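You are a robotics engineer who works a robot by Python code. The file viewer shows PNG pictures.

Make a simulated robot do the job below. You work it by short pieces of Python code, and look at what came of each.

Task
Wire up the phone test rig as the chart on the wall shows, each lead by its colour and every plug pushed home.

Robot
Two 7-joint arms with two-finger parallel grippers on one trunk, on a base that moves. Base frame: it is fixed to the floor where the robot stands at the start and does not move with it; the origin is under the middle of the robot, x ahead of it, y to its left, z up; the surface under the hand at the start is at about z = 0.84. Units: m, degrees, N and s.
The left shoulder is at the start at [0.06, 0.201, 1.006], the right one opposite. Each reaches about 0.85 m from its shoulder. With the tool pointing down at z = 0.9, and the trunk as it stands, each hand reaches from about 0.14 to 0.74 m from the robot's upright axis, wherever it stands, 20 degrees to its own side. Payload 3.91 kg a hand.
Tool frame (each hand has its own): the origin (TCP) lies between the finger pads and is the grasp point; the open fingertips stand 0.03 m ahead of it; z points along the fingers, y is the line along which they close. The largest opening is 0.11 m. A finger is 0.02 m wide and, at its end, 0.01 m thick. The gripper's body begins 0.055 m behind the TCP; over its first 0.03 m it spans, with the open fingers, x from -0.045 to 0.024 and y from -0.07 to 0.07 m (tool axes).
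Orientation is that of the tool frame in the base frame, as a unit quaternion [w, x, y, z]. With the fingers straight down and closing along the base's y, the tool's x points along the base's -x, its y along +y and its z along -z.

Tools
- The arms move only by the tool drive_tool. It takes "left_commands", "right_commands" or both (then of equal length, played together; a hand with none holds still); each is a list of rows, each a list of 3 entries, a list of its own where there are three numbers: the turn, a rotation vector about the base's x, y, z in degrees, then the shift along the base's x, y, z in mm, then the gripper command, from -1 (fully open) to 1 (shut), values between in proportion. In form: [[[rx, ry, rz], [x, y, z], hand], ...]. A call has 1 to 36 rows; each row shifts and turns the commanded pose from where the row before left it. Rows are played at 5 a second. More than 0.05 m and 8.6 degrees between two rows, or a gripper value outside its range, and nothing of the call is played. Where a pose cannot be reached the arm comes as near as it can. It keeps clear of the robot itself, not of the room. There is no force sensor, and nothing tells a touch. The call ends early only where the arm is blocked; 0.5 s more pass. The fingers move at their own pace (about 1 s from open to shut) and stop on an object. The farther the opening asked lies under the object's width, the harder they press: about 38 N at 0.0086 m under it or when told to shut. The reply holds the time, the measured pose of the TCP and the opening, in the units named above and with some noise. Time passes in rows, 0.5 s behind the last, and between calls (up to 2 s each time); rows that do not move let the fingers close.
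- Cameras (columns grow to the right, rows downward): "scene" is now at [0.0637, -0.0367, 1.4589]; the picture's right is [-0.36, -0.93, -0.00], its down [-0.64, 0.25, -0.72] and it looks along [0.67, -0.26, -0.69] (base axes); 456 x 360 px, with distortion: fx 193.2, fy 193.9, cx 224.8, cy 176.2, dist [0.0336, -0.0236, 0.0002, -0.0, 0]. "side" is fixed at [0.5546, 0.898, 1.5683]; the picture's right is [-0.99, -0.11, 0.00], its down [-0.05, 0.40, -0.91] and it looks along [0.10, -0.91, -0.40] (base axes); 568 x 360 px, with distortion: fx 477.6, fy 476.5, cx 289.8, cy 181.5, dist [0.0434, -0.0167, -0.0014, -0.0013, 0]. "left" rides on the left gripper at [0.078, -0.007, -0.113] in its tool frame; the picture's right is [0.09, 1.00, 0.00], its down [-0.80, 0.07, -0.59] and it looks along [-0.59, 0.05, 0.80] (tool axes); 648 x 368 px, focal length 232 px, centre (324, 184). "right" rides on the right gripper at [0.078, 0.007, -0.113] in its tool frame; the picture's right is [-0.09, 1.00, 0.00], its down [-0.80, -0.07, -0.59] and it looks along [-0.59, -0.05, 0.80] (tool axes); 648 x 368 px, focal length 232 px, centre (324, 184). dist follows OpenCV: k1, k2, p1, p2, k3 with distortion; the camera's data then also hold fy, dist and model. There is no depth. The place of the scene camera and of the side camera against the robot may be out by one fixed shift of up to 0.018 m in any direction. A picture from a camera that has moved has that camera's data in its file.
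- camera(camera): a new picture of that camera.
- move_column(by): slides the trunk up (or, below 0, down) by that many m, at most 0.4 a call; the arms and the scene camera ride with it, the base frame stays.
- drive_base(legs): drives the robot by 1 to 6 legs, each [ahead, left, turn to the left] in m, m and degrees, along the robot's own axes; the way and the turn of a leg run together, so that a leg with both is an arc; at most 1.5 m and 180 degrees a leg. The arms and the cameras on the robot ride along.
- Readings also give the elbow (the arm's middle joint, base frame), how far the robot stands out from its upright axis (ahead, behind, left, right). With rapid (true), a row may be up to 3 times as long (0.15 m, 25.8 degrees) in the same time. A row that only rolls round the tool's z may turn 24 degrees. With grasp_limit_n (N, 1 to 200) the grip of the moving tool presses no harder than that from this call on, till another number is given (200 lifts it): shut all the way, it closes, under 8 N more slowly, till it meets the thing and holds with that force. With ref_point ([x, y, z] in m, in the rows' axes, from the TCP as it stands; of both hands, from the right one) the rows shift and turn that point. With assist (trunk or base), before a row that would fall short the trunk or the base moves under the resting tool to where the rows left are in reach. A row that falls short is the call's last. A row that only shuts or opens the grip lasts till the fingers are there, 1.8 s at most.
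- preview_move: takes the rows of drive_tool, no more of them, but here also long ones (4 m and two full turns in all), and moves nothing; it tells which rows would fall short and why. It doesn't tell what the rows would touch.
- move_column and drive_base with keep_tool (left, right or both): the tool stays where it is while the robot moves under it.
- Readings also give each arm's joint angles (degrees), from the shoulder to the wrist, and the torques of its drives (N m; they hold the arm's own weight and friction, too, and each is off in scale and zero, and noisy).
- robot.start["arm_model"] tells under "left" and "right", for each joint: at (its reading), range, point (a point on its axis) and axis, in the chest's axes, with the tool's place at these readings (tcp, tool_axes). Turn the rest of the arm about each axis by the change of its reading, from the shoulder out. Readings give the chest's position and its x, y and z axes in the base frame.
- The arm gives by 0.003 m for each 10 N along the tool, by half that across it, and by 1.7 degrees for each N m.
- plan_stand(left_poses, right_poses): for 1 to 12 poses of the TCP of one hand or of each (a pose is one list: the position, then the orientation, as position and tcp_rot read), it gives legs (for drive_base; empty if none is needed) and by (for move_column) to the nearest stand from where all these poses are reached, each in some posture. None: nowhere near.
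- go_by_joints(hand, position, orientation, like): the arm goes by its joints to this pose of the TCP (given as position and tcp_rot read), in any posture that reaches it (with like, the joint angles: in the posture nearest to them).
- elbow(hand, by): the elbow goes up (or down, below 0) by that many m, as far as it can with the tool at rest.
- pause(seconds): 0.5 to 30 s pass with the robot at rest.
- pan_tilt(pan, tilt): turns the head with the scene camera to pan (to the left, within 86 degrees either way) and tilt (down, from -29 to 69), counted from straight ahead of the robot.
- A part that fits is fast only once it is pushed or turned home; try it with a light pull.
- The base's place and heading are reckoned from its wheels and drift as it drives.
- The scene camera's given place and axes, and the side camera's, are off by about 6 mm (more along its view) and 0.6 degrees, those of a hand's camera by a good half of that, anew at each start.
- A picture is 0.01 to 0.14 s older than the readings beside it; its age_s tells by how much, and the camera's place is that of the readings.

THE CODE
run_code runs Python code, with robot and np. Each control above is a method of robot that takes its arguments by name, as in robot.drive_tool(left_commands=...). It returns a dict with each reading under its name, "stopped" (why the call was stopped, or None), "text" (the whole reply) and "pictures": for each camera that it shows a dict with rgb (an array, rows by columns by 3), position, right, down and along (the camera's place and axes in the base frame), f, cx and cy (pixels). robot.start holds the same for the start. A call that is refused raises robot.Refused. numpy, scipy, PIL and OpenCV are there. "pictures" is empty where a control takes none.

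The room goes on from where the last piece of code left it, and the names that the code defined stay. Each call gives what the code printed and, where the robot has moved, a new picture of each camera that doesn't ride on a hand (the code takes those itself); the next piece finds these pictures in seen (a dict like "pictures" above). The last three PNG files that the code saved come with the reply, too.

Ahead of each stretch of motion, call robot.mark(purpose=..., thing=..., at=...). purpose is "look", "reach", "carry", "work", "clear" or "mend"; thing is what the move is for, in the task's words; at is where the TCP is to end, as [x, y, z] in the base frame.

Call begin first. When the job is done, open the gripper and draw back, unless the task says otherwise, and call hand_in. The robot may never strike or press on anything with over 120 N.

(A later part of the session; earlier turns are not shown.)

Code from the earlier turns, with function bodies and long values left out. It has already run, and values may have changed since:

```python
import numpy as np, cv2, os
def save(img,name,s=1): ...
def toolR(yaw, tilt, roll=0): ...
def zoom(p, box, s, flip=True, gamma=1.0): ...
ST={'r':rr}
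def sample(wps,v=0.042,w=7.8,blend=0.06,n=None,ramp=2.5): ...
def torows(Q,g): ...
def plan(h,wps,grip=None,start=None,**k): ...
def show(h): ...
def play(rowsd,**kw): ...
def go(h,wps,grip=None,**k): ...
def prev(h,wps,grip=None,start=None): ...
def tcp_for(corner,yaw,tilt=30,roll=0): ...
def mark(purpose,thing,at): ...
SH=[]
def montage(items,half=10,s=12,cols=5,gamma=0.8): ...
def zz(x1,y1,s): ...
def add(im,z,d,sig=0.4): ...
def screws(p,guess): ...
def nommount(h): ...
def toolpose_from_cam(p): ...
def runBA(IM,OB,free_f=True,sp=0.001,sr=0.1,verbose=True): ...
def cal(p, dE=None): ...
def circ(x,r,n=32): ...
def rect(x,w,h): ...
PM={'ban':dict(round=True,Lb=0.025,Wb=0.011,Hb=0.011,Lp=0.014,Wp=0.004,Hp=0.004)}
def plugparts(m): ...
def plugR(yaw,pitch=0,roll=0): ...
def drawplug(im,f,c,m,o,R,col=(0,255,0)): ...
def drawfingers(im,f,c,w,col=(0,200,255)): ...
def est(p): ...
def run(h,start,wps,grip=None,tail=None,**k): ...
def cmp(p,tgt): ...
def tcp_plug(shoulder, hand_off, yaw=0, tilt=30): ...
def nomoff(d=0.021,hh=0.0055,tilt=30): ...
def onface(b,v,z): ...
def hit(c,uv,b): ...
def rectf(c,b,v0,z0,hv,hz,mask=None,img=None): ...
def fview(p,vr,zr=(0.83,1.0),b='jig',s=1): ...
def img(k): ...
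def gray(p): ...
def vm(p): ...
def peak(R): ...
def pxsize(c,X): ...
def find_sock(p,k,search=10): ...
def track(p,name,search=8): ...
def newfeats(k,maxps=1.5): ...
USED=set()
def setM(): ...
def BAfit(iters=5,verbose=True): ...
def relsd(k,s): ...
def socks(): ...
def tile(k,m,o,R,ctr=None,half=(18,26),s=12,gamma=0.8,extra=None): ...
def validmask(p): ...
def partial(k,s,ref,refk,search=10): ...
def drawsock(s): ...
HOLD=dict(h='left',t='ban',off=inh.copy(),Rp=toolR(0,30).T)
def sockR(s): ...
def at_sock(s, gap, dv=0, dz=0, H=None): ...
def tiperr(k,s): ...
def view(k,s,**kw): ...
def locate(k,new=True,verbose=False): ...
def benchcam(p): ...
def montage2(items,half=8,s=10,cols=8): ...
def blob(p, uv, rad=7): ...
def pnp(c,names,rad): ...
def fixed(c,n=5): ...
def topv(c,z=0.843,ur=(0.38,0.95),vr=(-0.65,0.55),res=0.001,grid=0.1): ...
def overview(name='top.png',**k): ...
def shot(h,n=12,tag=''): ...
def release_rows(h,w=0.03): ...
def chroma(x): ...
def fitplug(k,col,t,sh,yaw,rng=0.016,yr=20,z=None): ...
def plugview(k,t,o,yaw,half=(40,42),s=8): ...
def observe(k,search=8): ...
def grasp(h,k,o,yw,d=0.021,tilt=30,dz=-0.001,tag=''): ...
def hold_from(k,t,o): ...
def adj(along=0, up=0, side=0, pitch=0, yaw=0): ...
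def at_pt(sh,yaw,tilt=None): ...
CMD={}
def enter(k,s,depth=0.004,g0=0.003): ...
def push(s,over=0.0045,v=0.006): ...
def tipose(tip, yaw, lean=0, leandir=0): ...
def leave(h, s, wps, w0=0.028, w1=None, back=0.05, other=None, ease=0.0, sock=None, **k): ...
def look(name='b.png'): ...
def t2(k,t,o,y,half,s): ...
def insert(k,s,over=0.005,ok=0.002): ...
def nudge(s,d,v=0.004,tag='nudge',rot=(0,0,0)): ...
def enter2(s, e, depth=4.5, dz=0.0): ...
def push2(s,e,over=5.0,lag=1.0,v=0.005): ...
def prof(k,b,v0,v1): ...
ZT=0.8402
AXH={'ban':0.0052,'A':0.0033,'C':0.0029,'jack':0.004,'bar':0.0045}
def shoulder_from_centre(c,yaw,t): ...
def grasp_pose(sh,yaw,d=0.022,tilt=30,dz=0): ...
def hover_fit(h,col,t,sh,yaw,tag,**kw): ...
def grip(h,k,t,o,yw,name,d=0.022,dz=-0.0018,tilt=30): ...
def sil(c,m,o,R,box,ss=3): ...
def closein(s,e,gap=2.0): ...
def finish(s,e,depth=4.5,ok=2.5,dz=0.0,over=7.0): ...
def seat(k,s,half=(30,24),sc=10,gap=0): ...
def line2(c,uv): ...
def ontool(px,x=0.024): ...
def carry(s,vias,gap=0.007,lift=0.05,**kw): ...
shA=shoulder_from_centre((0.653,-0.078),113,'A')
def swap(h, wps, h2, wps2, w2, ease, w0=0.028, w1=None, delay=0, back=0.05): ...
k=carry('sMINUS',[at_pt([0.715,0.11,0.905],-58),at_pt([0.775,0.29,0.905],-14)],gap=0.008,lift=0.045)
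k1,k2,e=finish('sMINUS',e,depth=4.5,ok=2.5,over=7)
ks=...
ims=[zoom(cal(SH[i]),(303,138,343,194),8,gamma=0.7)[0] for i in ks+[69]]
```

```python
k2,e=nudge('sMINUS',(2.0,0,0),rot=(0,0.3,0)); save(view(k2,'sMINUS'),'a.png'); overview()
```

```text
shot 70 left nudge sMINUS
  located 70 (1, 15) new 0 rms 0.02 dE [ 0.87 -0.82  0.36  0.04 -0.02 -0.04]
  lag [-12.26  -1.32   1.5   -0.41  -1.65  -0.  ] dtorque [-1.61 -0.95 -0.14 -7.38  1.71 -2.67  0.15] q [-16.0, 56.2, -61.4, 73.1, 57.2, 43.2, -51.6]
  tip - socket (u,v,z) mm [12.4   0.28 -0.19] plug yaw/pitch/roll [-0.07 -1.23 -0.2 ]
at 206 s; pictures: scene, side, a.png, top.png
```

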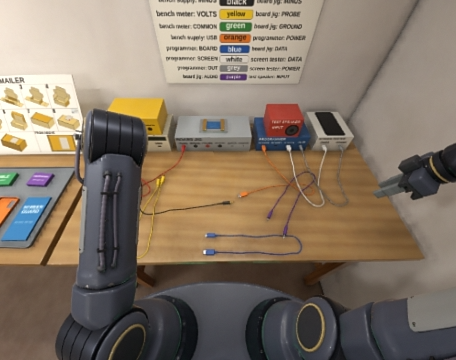

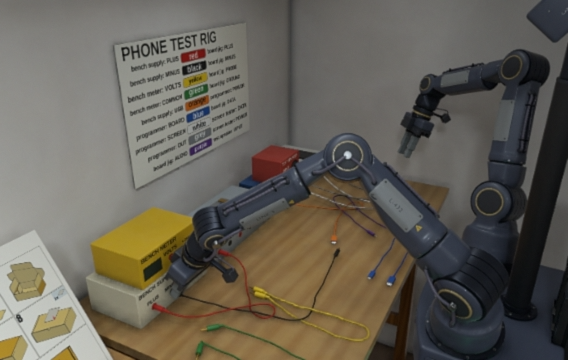

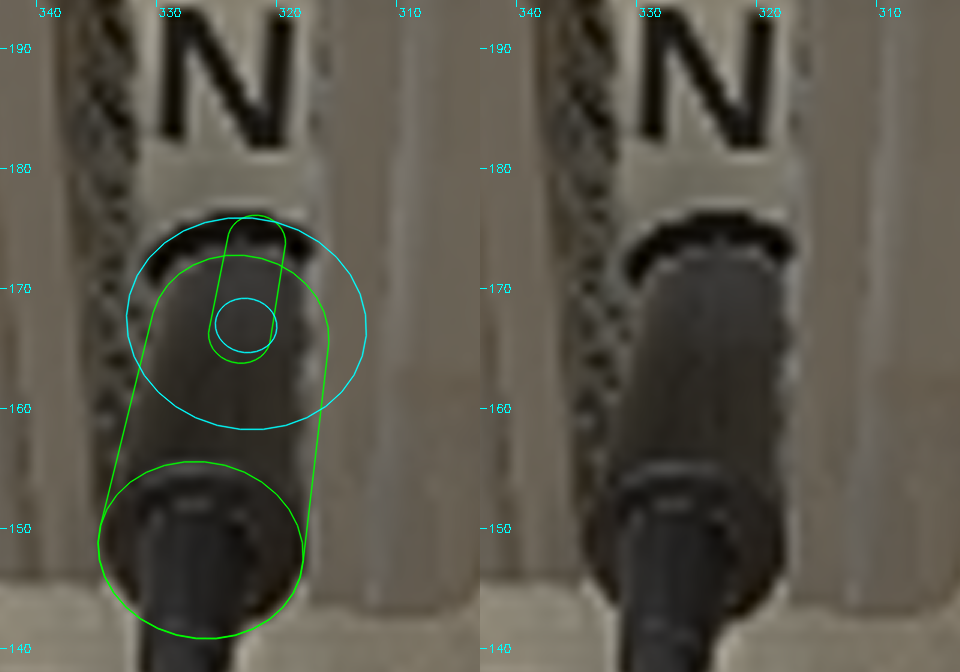

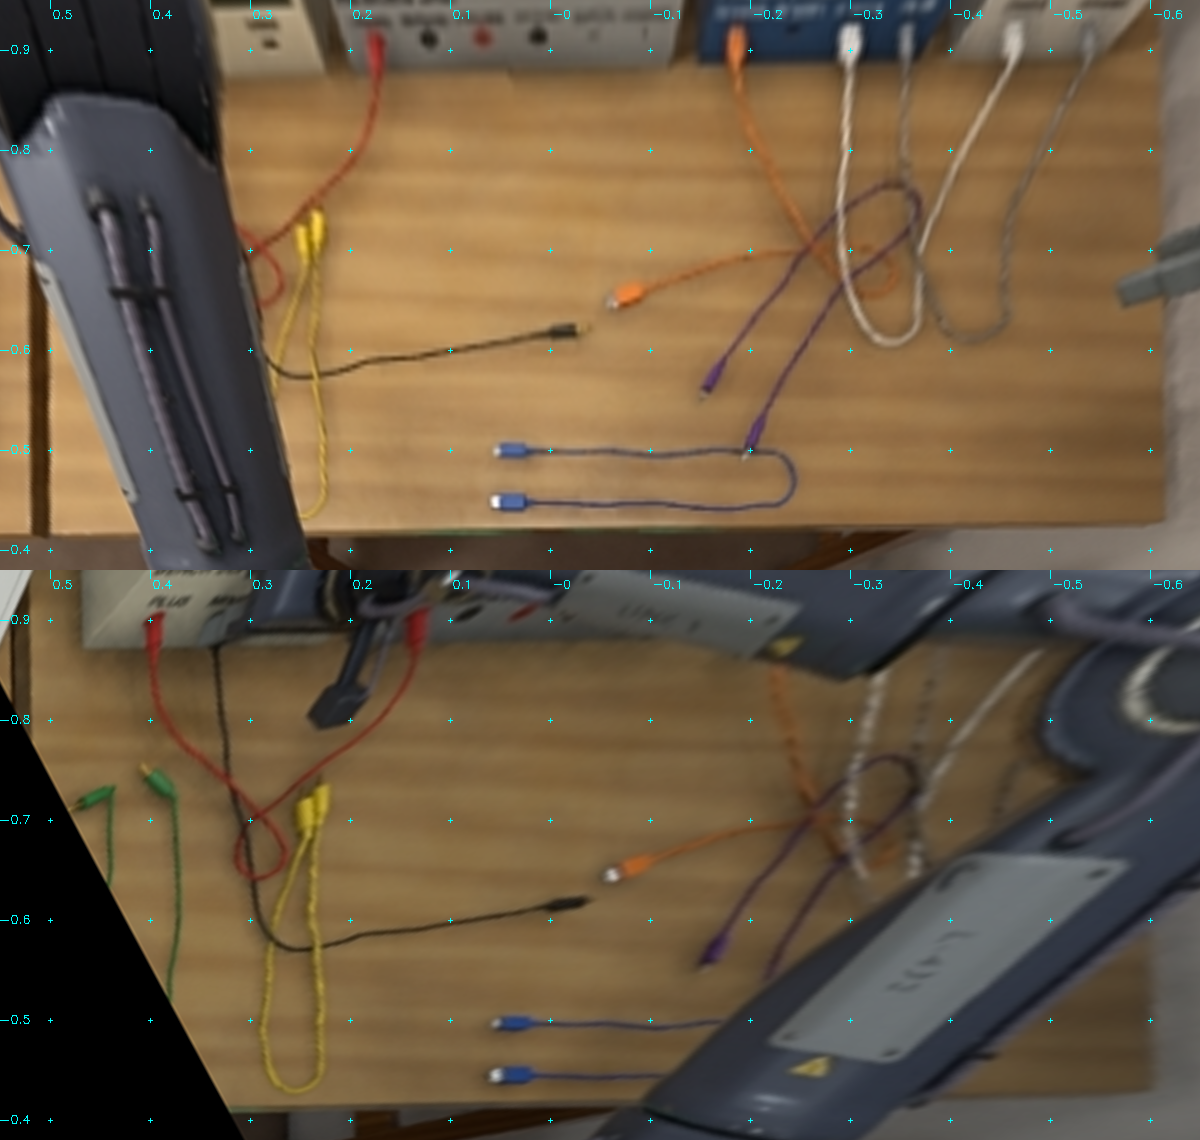

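```python
USED.add('sMINUS')
sh=shoulder_from_centre((0.619,-0.015),-85,'ban'); g=grasp_pose(sh,-85); hv=g+[0,0,0.037,0,0,0]
mark('reach','black lead plug for board jig MINUS',g)
leave('left',CMD['left'],[np.array([0.70,0.20,0.965,-42,30,0]),hv],w0=0.028,w1=0.028,ease=0.0098)
k,o,yw=hover_fit('left','black','ban',sh,-85,'bk2')
```

```text
left pos [ 0.6144 -0.0033  0.906 ] ytr [-84.98  29.85   0.19] open 0.0279 q [-47.6, 37.9, -38.3, 110.3, 48.4, 43.1, -105.8] elbow [0.393 0.145 1.308] chest z 1.008 t 210.3
shot 71 left hover bk2
  located 71 (2, 11) new 0 rms 0.04 dE [ 0.39  0.4   0.48  0.13 -0.08 -0.03]
  plug shoulder [ 0.6175 -0.0284  0.8454] yaw -81.5 cost 218
at 210 s; pictures: scene, side, a.png, b.png
```

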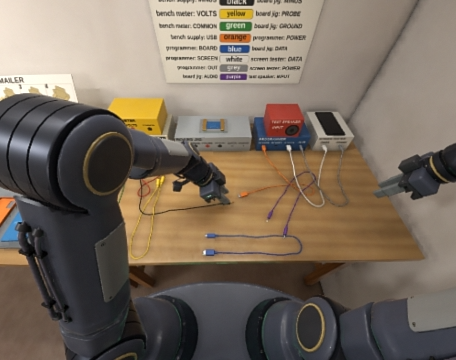

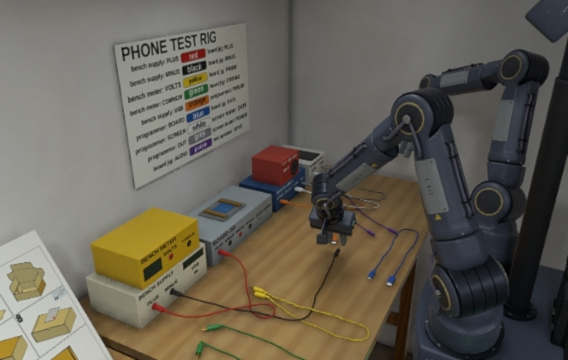

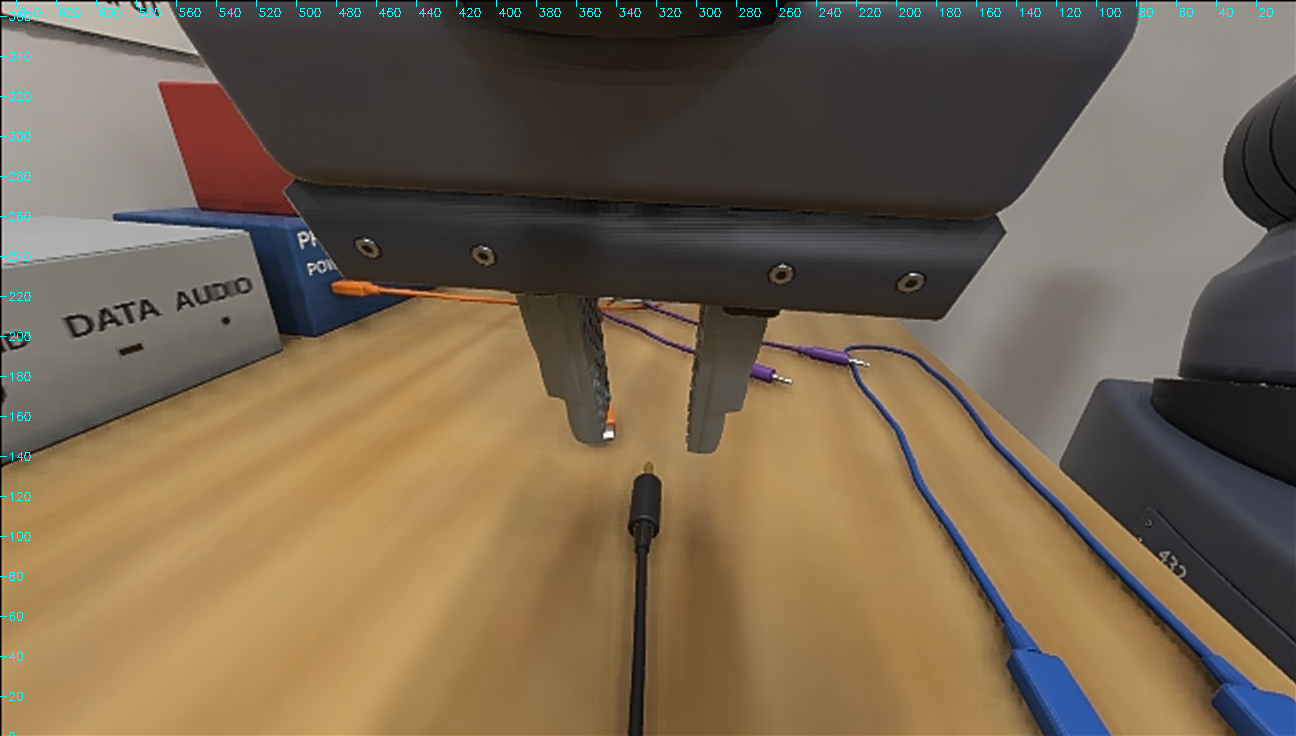

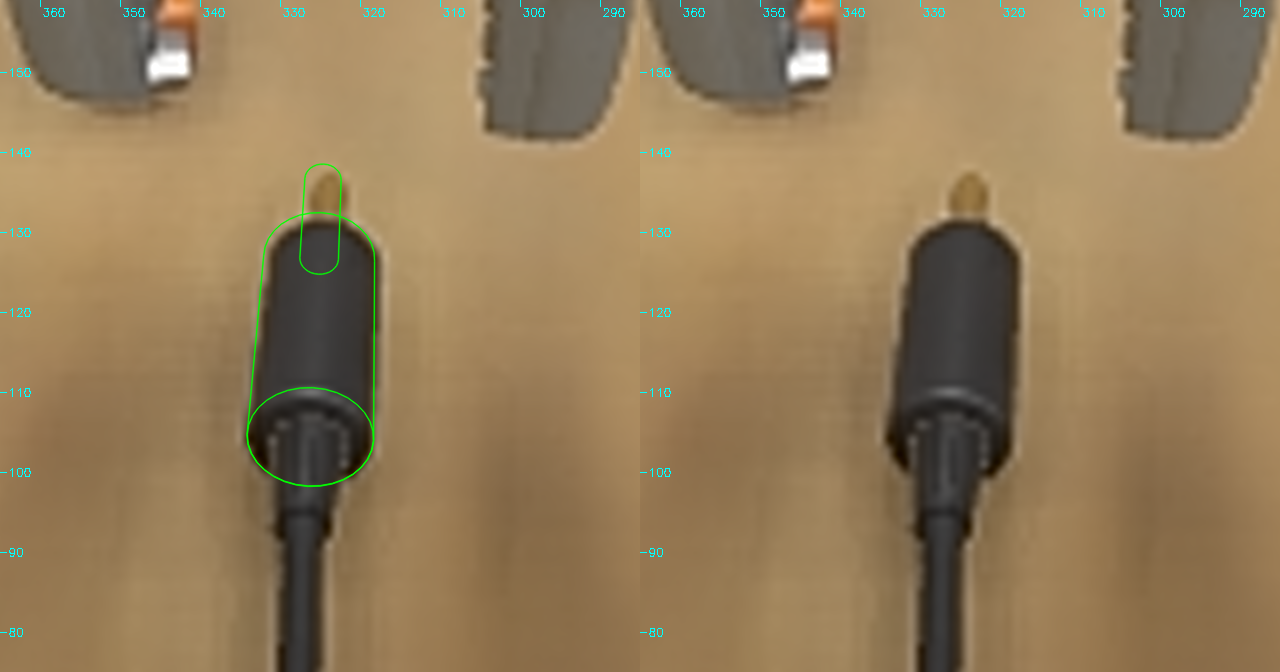

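```python
o=o+plugR(yw)@np.array([-0.0005,-0.0005,0]); yw=yw-1.0
k2=grip('left',k,'ban',o,yw,'black lead plug for board jig MINUS',d=0.022,dz=-0.001)
```

```text
left pos [ 0.6118 -0.0007  0.8712] ytr [-82.85  30.15  -0.  ] open 0.0106 q [-42.2, 40.8, -33.4, 113.0, 54.3, 37.0, -112.0] elbow [0.416 0.147 1.297] chest z 1.008 t 212.1
  rows 6 reading move - commanded (mm,deg) [-1.04  1.22  2.46 -0.4   0.12  0.02]
  torque change [-0.53  1.75 -0.24  0.57 -0.22 -0.09  0.07]
shot 72 left grasp black lead plug for board jig MINUS
  cam-tgt [-0.1   1.32  0.47 -0.2   0.03  0.07]  read-tgt [-1.35 -1.42  1.37 -0.35  0.15 -0.  ]
  located 72 (2, 10) new 0 rms 0.03 dE [-0.77  0.63 -0.03 -0.08 -0.01 -0.02]
  true-tgt [-0.87  1.95  0.44 -0.22  0.1   0.07] corner above table mm -0.55 located True
  hold [23.99  0.2   5.75] tilt 30.1
at 212 s; pictures: scene, side, a.png
```

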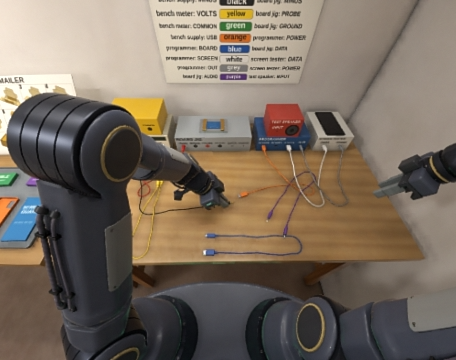

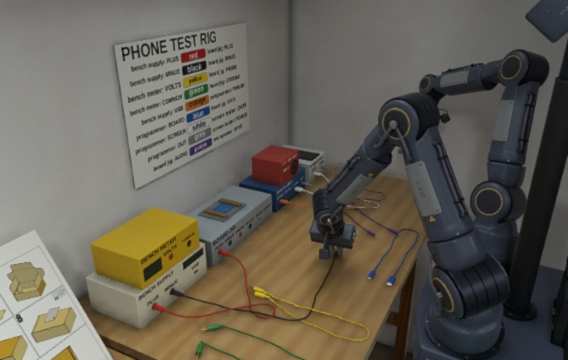

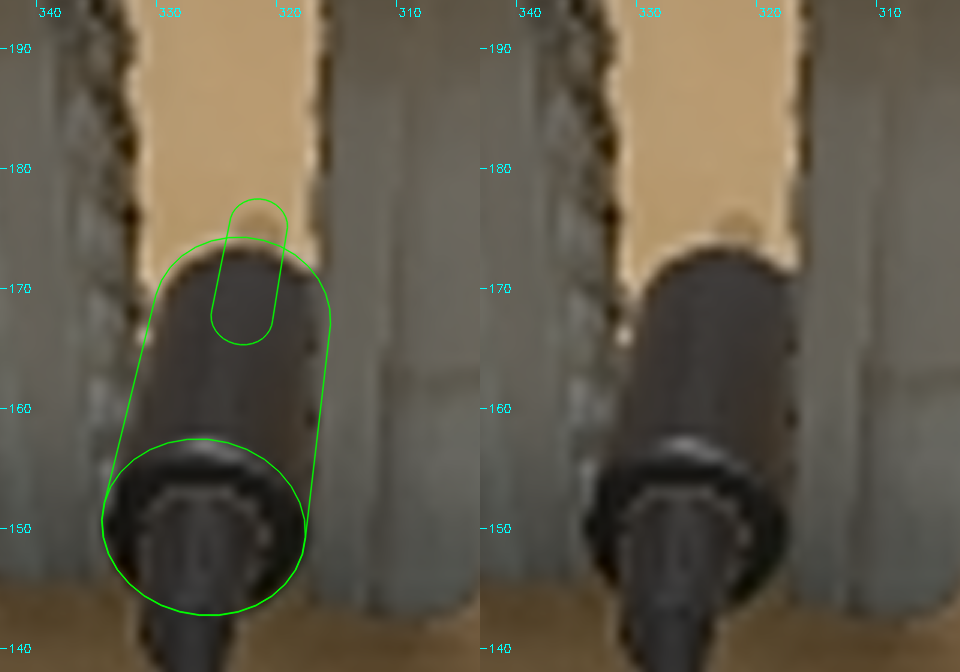

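```python
adj(up=-0.6)
k=carry('jMINUS',[at_pt([0.72,0.05,0.89],-42)],gap=0.008,lift=0.03)
e=tiperr(k,'jMINUS'); save(zoom(SH[k],(0,0,648,368),2)[0],'b.png')
k1,e=closein('jMINUS',e); save(np.hstack([view(k,'jMINUS')[:,:480],view(k1,'jMINUS')]),'a.png')
```

```text
left pos [0.8279 0.1153 0.8951] ytr [ 0.55 30.17 -0.04] open 0.0106 q [-47.9, 66.6, -66.9, 84.5, 58.8, 35.4, -28.8] elbow [0.458 0.023 1.213] chest z 1.0083 t 215.5
  rows 16 reading move - commanded (mm,deg) [ 2.38  1.54 -2.54 -0.04 -0.08 -0.04]
shot 73 left near jMINUS
  located 73 (6, 32) new 3 rms 0.03 dE [-0.44 -0.63 -0.4  -0.01 -0.06  0.03]
  true-tgt [ 0.41  0.94 -1.05 -0.41  0.09 -0.04]
  tip - socket (u,v,z) mm [-7.51  0.55 -1.  ] plug yaw/pitch/roll [-0.42  0.09 -0.04]
shot 74 left close jMINUS
  located 74 (6, 36) new 0 rms 0.05 dE [ 0.44 -0.77 -0.88  0.   -0.06 -0.01]
  tip - socket (u,v,z) mm [-2.02 -0.37  1.04] plug yaw/pitch/roll [ 0.    0.1  -0.03]
at 216 s; pictures: scene, side, b.png, a.png
```

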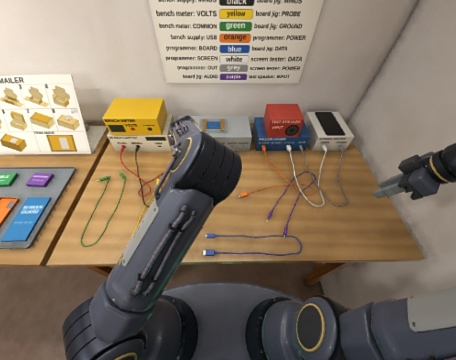

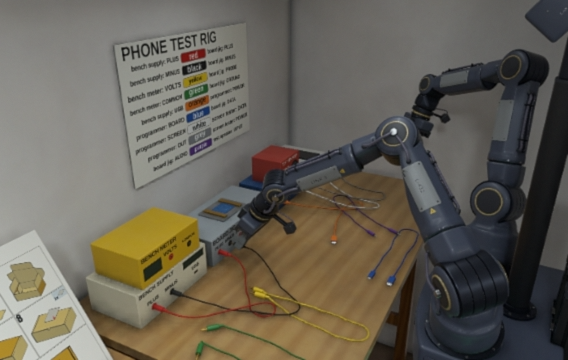

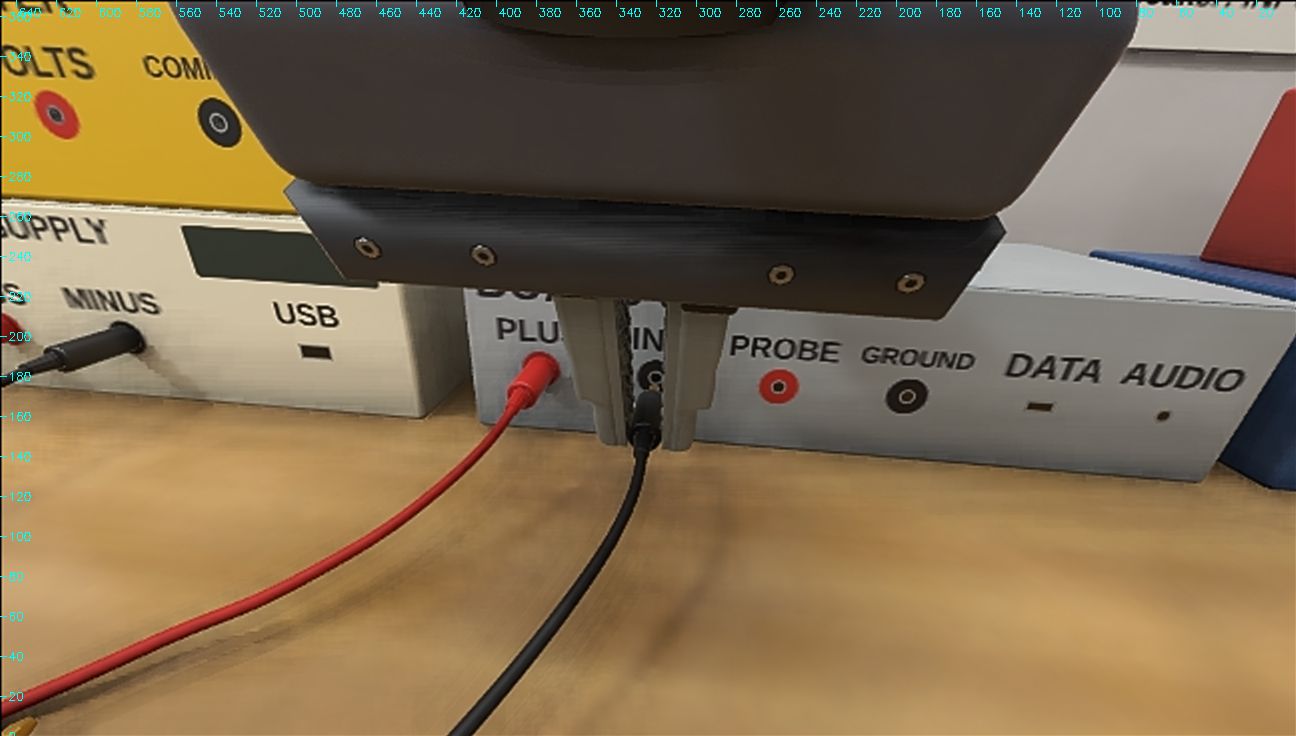

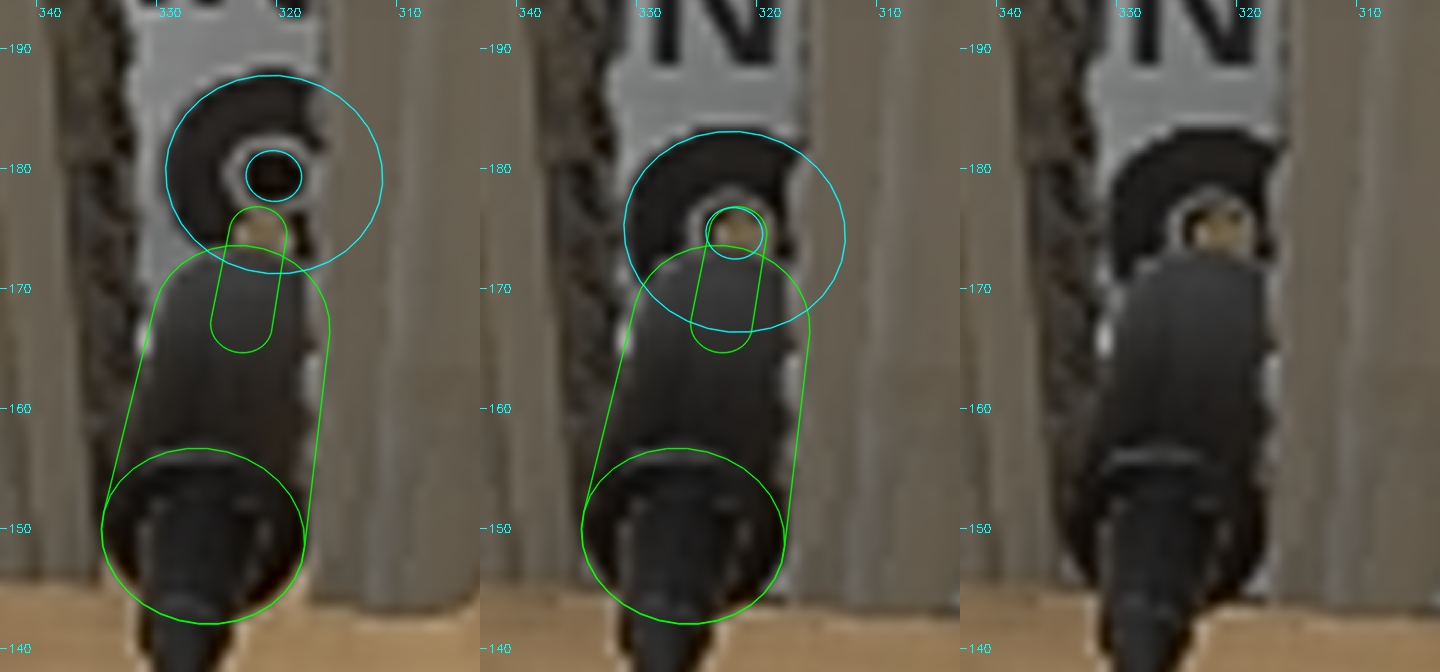

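```python
save(seat(k,'sMINUS',half=(36,20),sc=14),'b.png')
e=e*np.array([1,1,0.85]); k1,k2,e=finish('jMINUS',e,depth=4.5,ok=2.5,over=7.5); overview()
```

```text
shot 75 left enter jMINUS
  located 75 (6, 35) new 0 rms 0.04 dE [-0.73  0.59 -0.4  -0.08  0.02 -0.09]
  dtorque [-0.65 -0.61 -1.48 -1.69  0.18 -0.72  0.05]
  tip - socket (u,v,z) mm [3.17 0.41 0.82] plug yaw/pitch/roll [ 0.03 -0.22 -0.06]
shot 76 left home jMINUS
  located 76 (6, 31) new 0 rms 0.03 dE [ 0.86 -1.22  0.01 -0.05 -0.02  0.02]
  dtorque [ 1.1  -1.06 -2.21 -5.76  1.05 -3.08  0.02]
  tip - socket (u,v,z) mm [12.95  0.23  0.48] plug yaw/pitch/roll [ 0.05 -0.82 -0.05]
  lag along 8.2
at 219 s; pictures: scene, side, b.png, a.png, top.png
```

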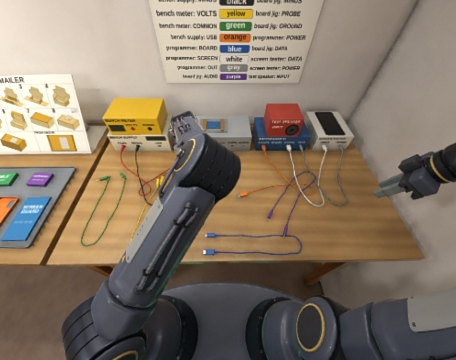

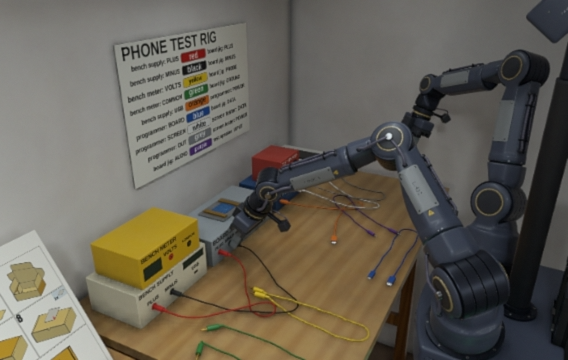

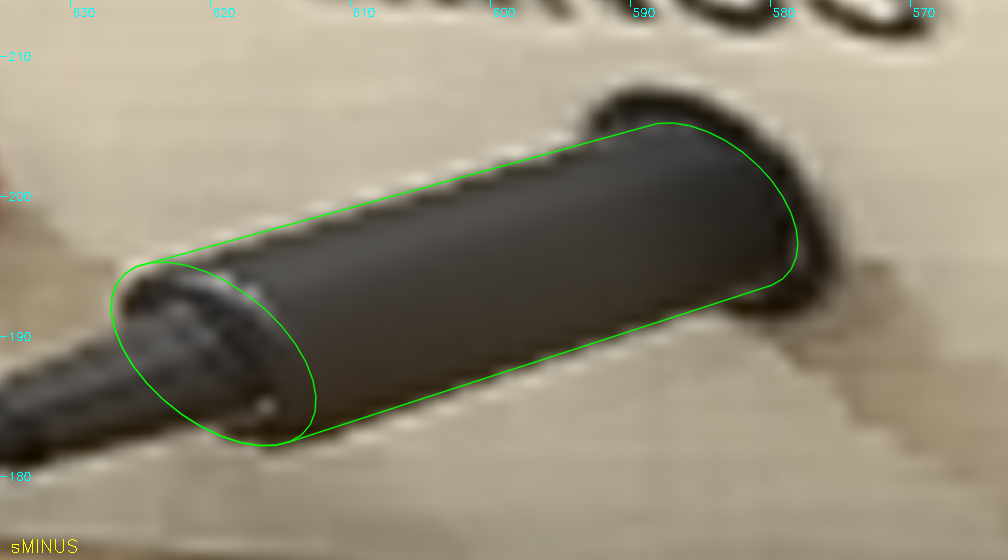

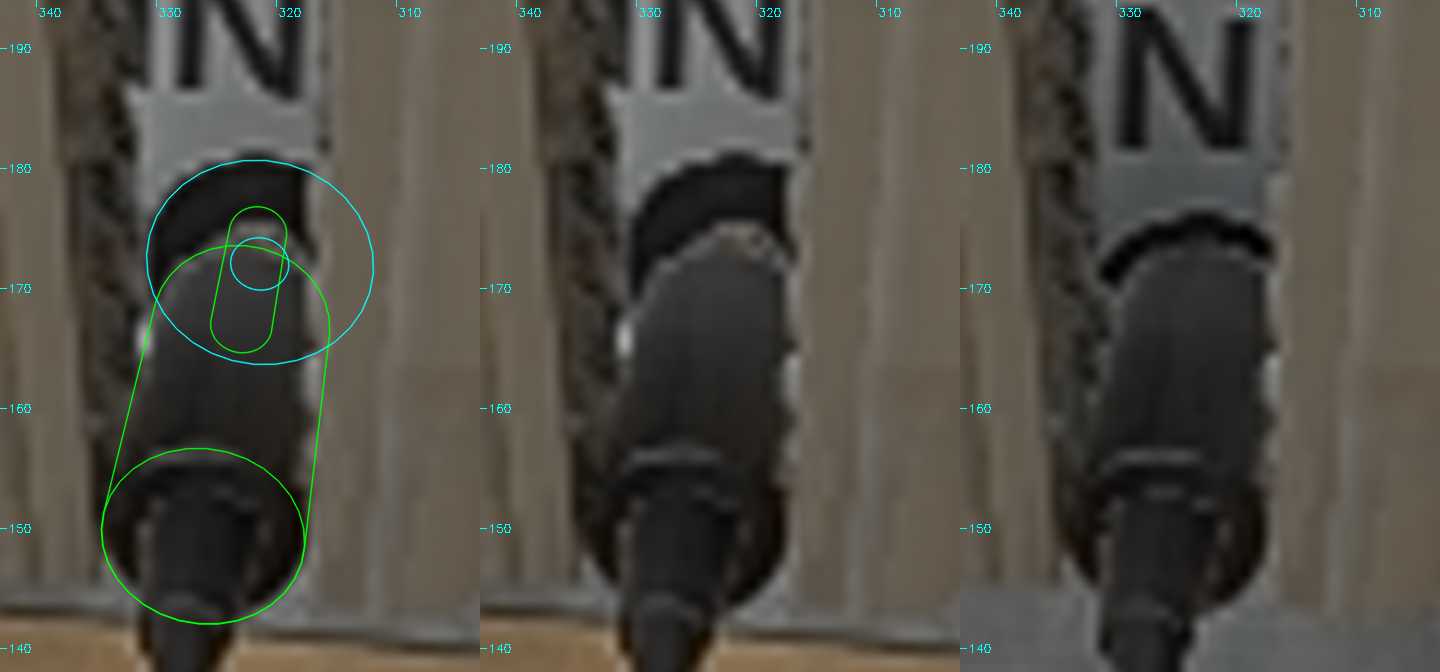

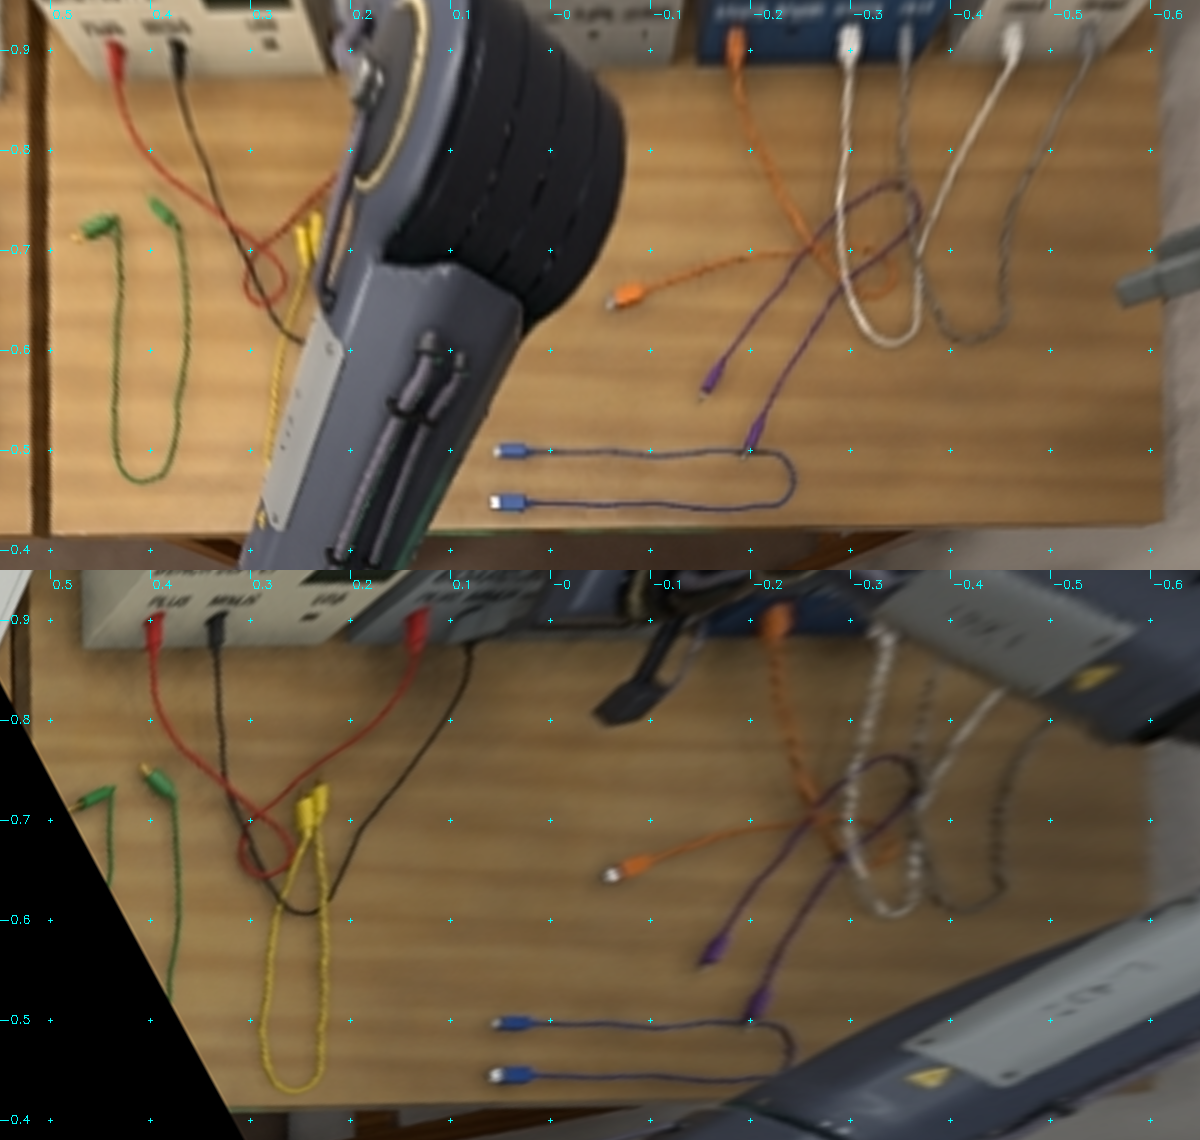

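```python
USED.add('jMINUS'); sc=fixed('scene',16)
save(topv(sc,z=0.8435,ur=(0.48,0.86),vr=(-0.44,-0.02),res=0.0004,grid=0.02),'a.png')
s=CMD['left']; out=s.copy(); out[:3]-=toolR(*s[3:])[:,2]*0.05
# the plug as the right hand's camera saw it
oA,ywA=fitplug(56,'orange','A',shA,113,z=ZT+AXH['A']); print(oA,ywA)
gA=grasp_pose(oA,ywA)
prev('left',[out,np.array([0.72,0.01,0.96,55,30,0]),gA+[0,0,0.04,0,0,0],gA],start=s)
print(ST['r']['left_joint angles'],[j['range'] for j in robot.start['arm_model']['left']['joints']] if 'joints' in robot.start['arm_model']['left'] else robot.start['arm_model']['left'])
```

```text
plug shoulder [ 0.6483 -0.0704  0.8435] yaw 109.2 cost 311
[ 0.6483096  -0.07036061  0.8435    ] 109.15087682035636
every row is in reach
[-45.3, 69.7, -69.0, 77.6, 58.0, 40.5, -24.8] {'at': [-44.01, 36.79, -5.03, 63.41, -12.32, 92.87, 40.42], 'range': [[-129.0, 129.0], [-84.0, 118.0], [-147.0, 147.0], [2.0, 152.0], [-164.0, 164.0], [-115.0, 115.0], [-172.0, 172.0]], 'point': [[0.0595, 0.1466, -0.1532], [0.0594, 0.2019, -0.002], [0.103, 0.1901, 0.0887], [0.2048, 0.1627, 0.3006], [0.2807, 0.0981, 0.3056], [0.442, -0.0393, 0.3164], [0.4421, -0.0393, 0.2464]], 'axis': [[-0.0006, 0.3433, 0.9392], [0.6949, 0.6755, -0.2465], [-0.4302, 0.1158, -0.8953], [0.6417, 0.7368, -0.213], [-0.7603, 0.6475, -0.0508], [0.6484, 0.7613, 0.0001], [-0.0007, 0.0005, 1.0]], 'slides': [False, False, False, False, False, False, False], 'tcp': [0.4422, -0.0394, 0.1114], 'tool_axes': [[-1.0, -0.0001, -0.0007], [-0.0001, 1.0, -0.0005], [0.0007, -0.0005, -1.0]]}
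at 219 s; pictures: scene, side, a.png
```

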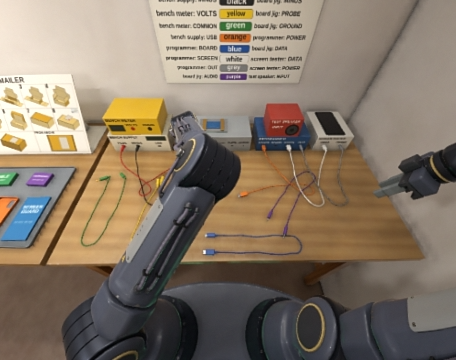

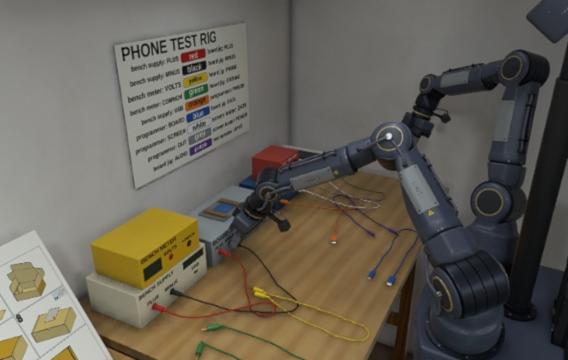

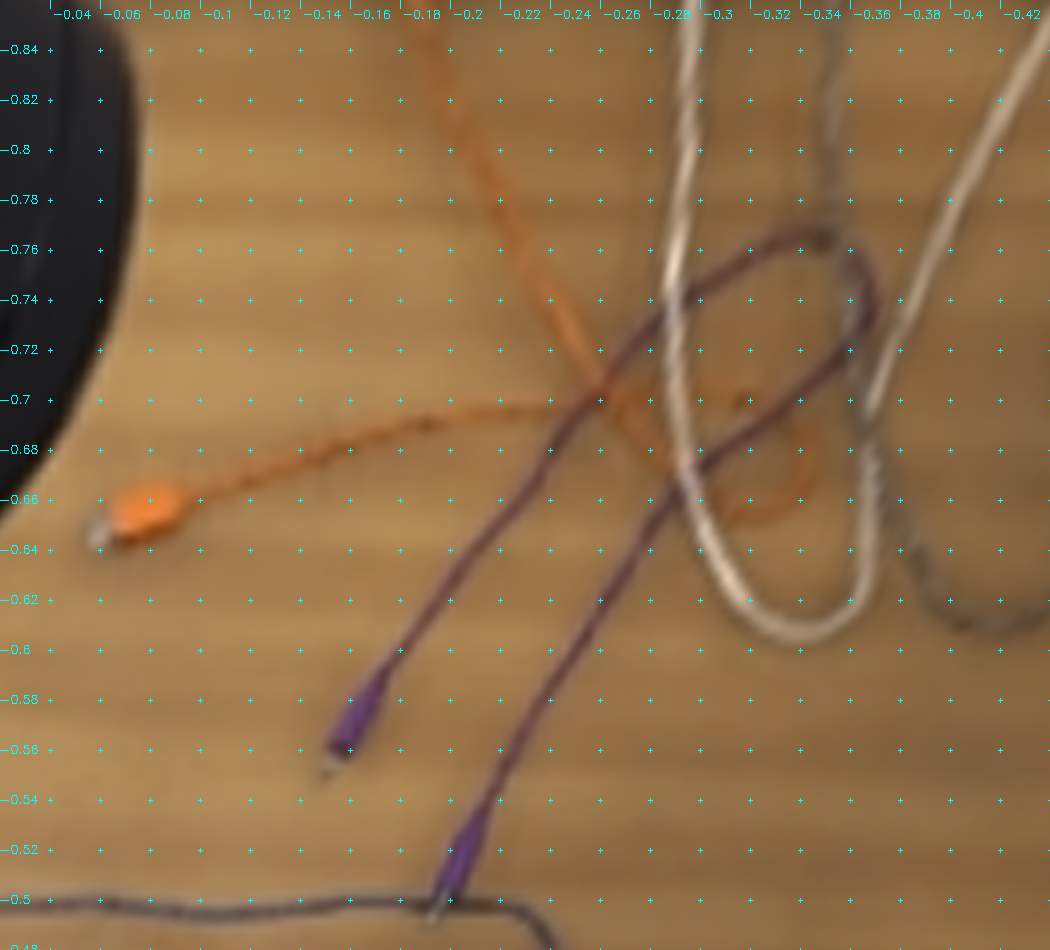

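```python
hv=gA+[0,0,0.037,0,0,0]
mark('reach','orange lead USB-A plug',gA)
leave('left',CMD['left'],[np.array([0.72,0.01,0.96,55,30,0]),hv],w0=0.026,w1=0.032,ease=0.0092)
k,o,yw=hover_fit('left','orange','A',oA,ywA,'orA')
```

```text
left pos [ 0.659  -0.0994  0.9082] ytr [108.96  30.33   0.1 ] open 0.0327 q [-64.5, 95.0, -86.9, 47.8, 47.5, 108.1, 123.0] elbow [ 0.397 -0.1    1.081] chest z 1.0088 t 223.7
shot 77 left hover orA
  located 77 (1, 13) new 1 rms 0.03 dE [ 0.96 -1.59  0.07  0.01 -0.04 -0.02]
  plug shoulder [ 0.6494 -0.0713  0.8435] yaw 110.0 cost 447
at 224 s; pictures: scene, side, a.png, b.png
```

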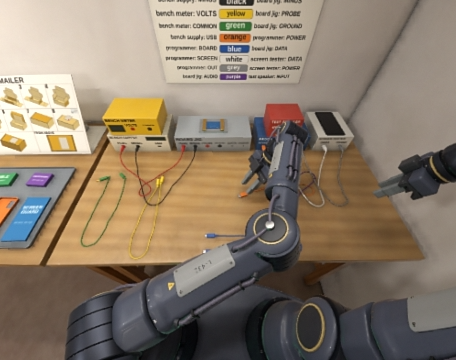

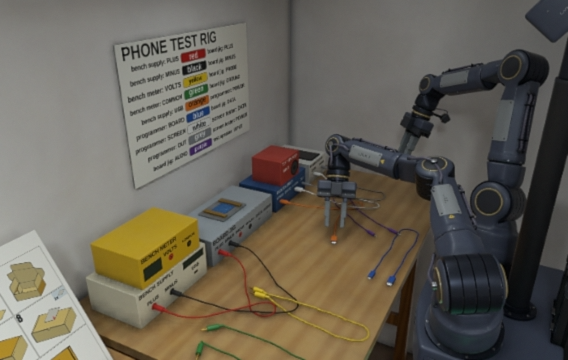

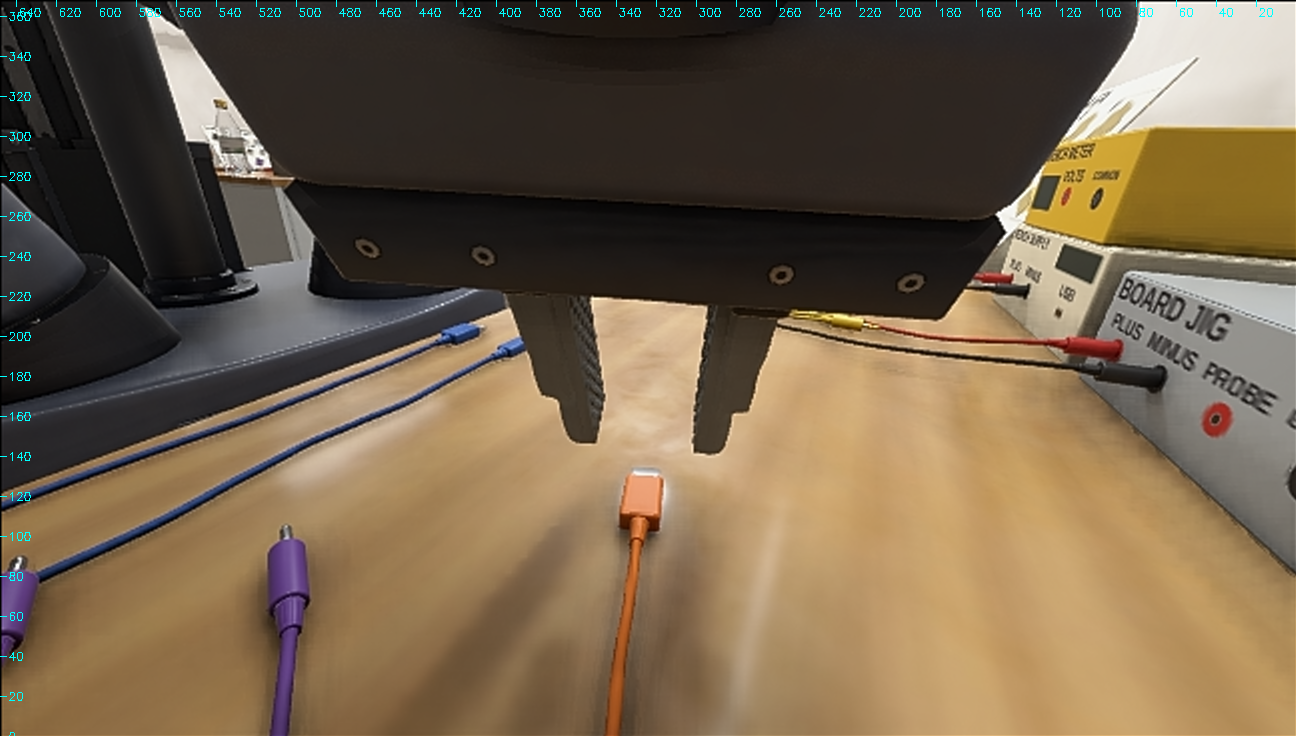

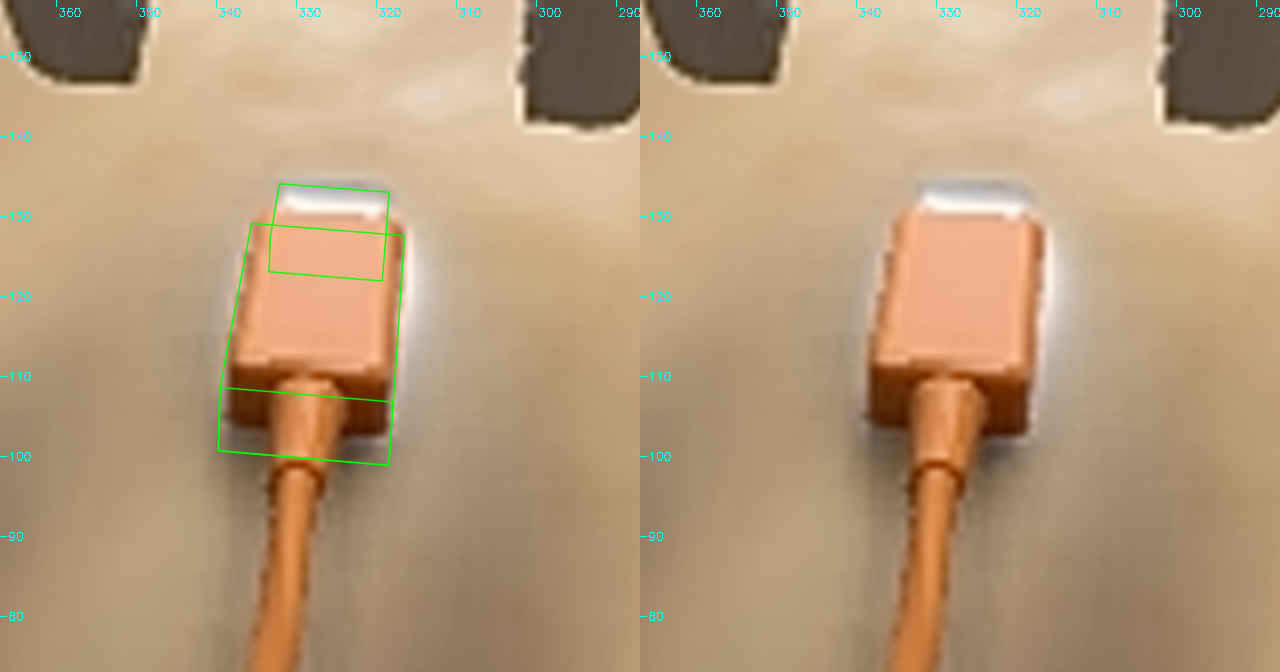

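```python
o=o+plugR(yw)@np.array([0.0029,-0.0002,0]); yw=yw+0.5
save(np.hstack([plugview(k,'A',o,yw,half=(24,24),s=10)[:,:480],cv2.resize(seat(k,'jMINUS',half=(30,24),sc=10),(600,480))]),'b.png')
k2=grip('left',k,'A',o,yw,'orange lead USB-A plug',d=0.022,dz=-0.0015)
```

```text
left pos [ 0.6576 -0.0949  0.8712] ytr [110.38  30.     0.05] open 0.0148 q [-64.8, 97.6, -84.9, 51.0, 48.8, 103.8, 124.3] elbow [ 0.395 -0.104  1.069] chest z 1.0088 t 225.5
  rows 6 reading move - commanded (mm,deg) [-0.01  0.89  1.78 -0.02  0.08 -0.02]
  torque change [ 0.19  0.68  0.28  0.35  0.06  0.09 -0.04]
shot 78 left grasp orange lead USB-A plug
  cam-tgt [-1.93  1.86  1.07 -0.1   0.08 -0.08]  read-tgt [-1.07  0.68  1.87 -0.08 -0.    0.05]
  located 78 (0, 9) new 1 rms 0.05 dE [ 1.57 -1.18  0.33 -0.02  0.01 -0.05]
  true-tgt [-0.36  0.69  1.4  -0.15  0.07 -0.06] corner above table mm -0.09 located True
  hold [21.19  0.2   3.39] tilt 30.07
at 226 s; pictures: scene, side, b.png, a.png
```

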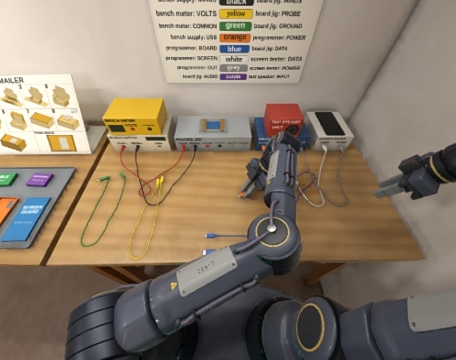

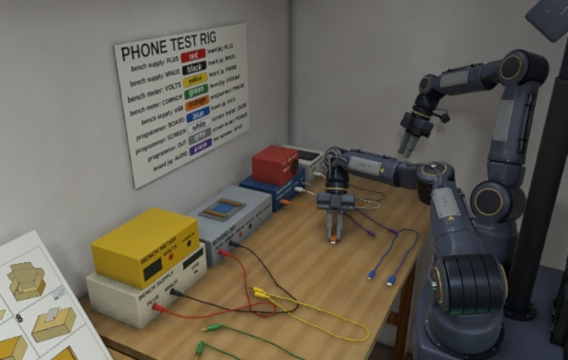

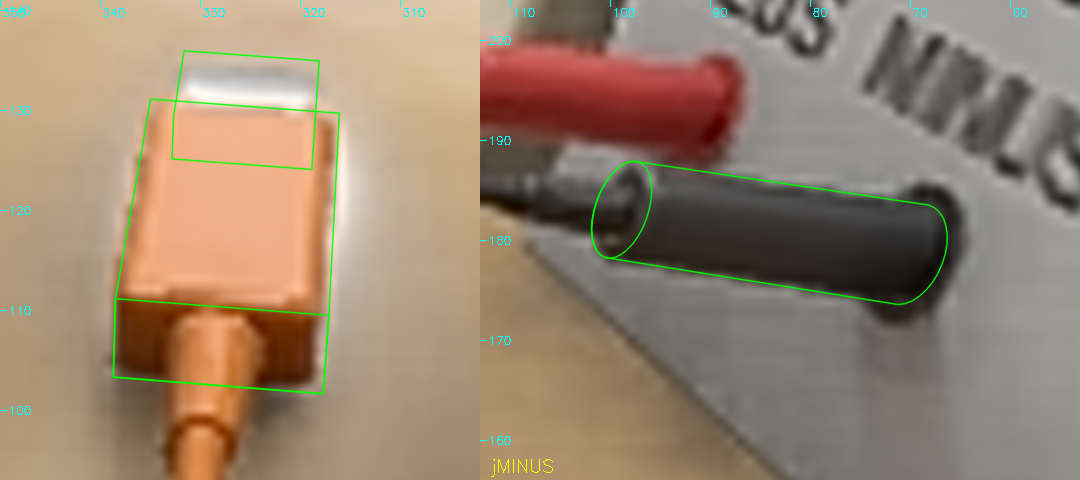

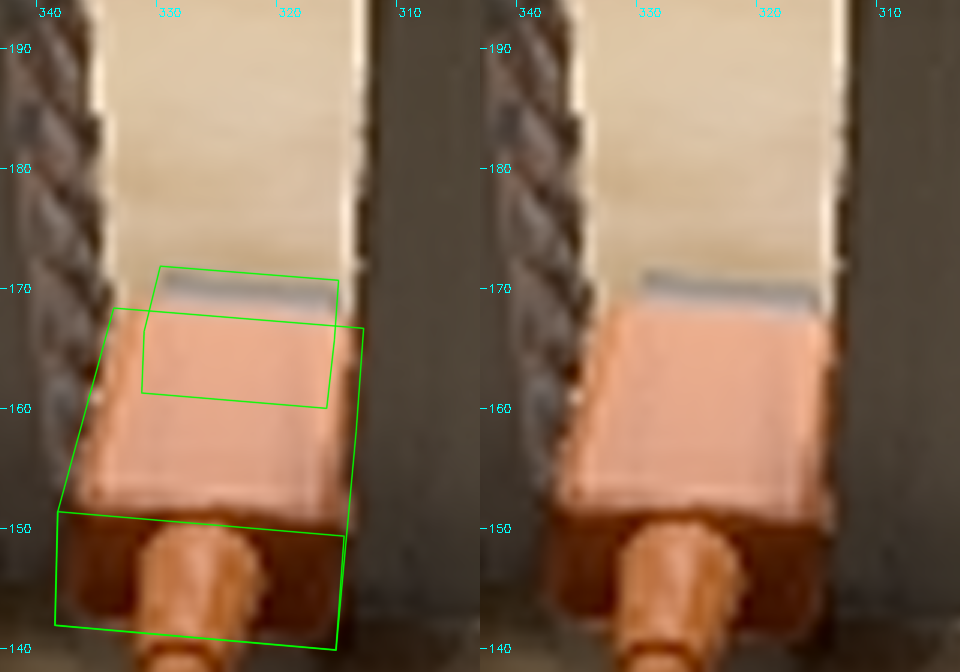

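```python
adj(along=0.8)
mark('carry',HOLD['name'],at_sock('sUSB',-PM['A']['Lp']))
wps=[CMD['left']+[0,0,0.05,0,0,0],at_pt([0.675,0.05,0.925],88),at_pt([0.735,0.20,0.915],48)]
prev('left',wps+[at_sock('sUSB',0.038,dz=0.012),at_sock('sUSB',0.008)],start=CMD['left'])
CMD['left']=run('left',CMD['left'],wps,v=0.03)
overview()
```

```text
every row is in reach
left pos [0.7162 0.1791 0.944 ] ytr [47.89 29.67  0.11] open 0.0148 q [-65.3, 68.3, -84.0, 100.0, 36.3, 43.8, 29.6] elbow [ 0.383 -0.028  1.22 ] chest z 1.009 t 228.6
  rows 14 reading move - commanded (mm,deg) [ 1.48  0.08 -0.14 -0.03 -0.33  0.05]
at 230 s; pictures: scene, side, top.png
```

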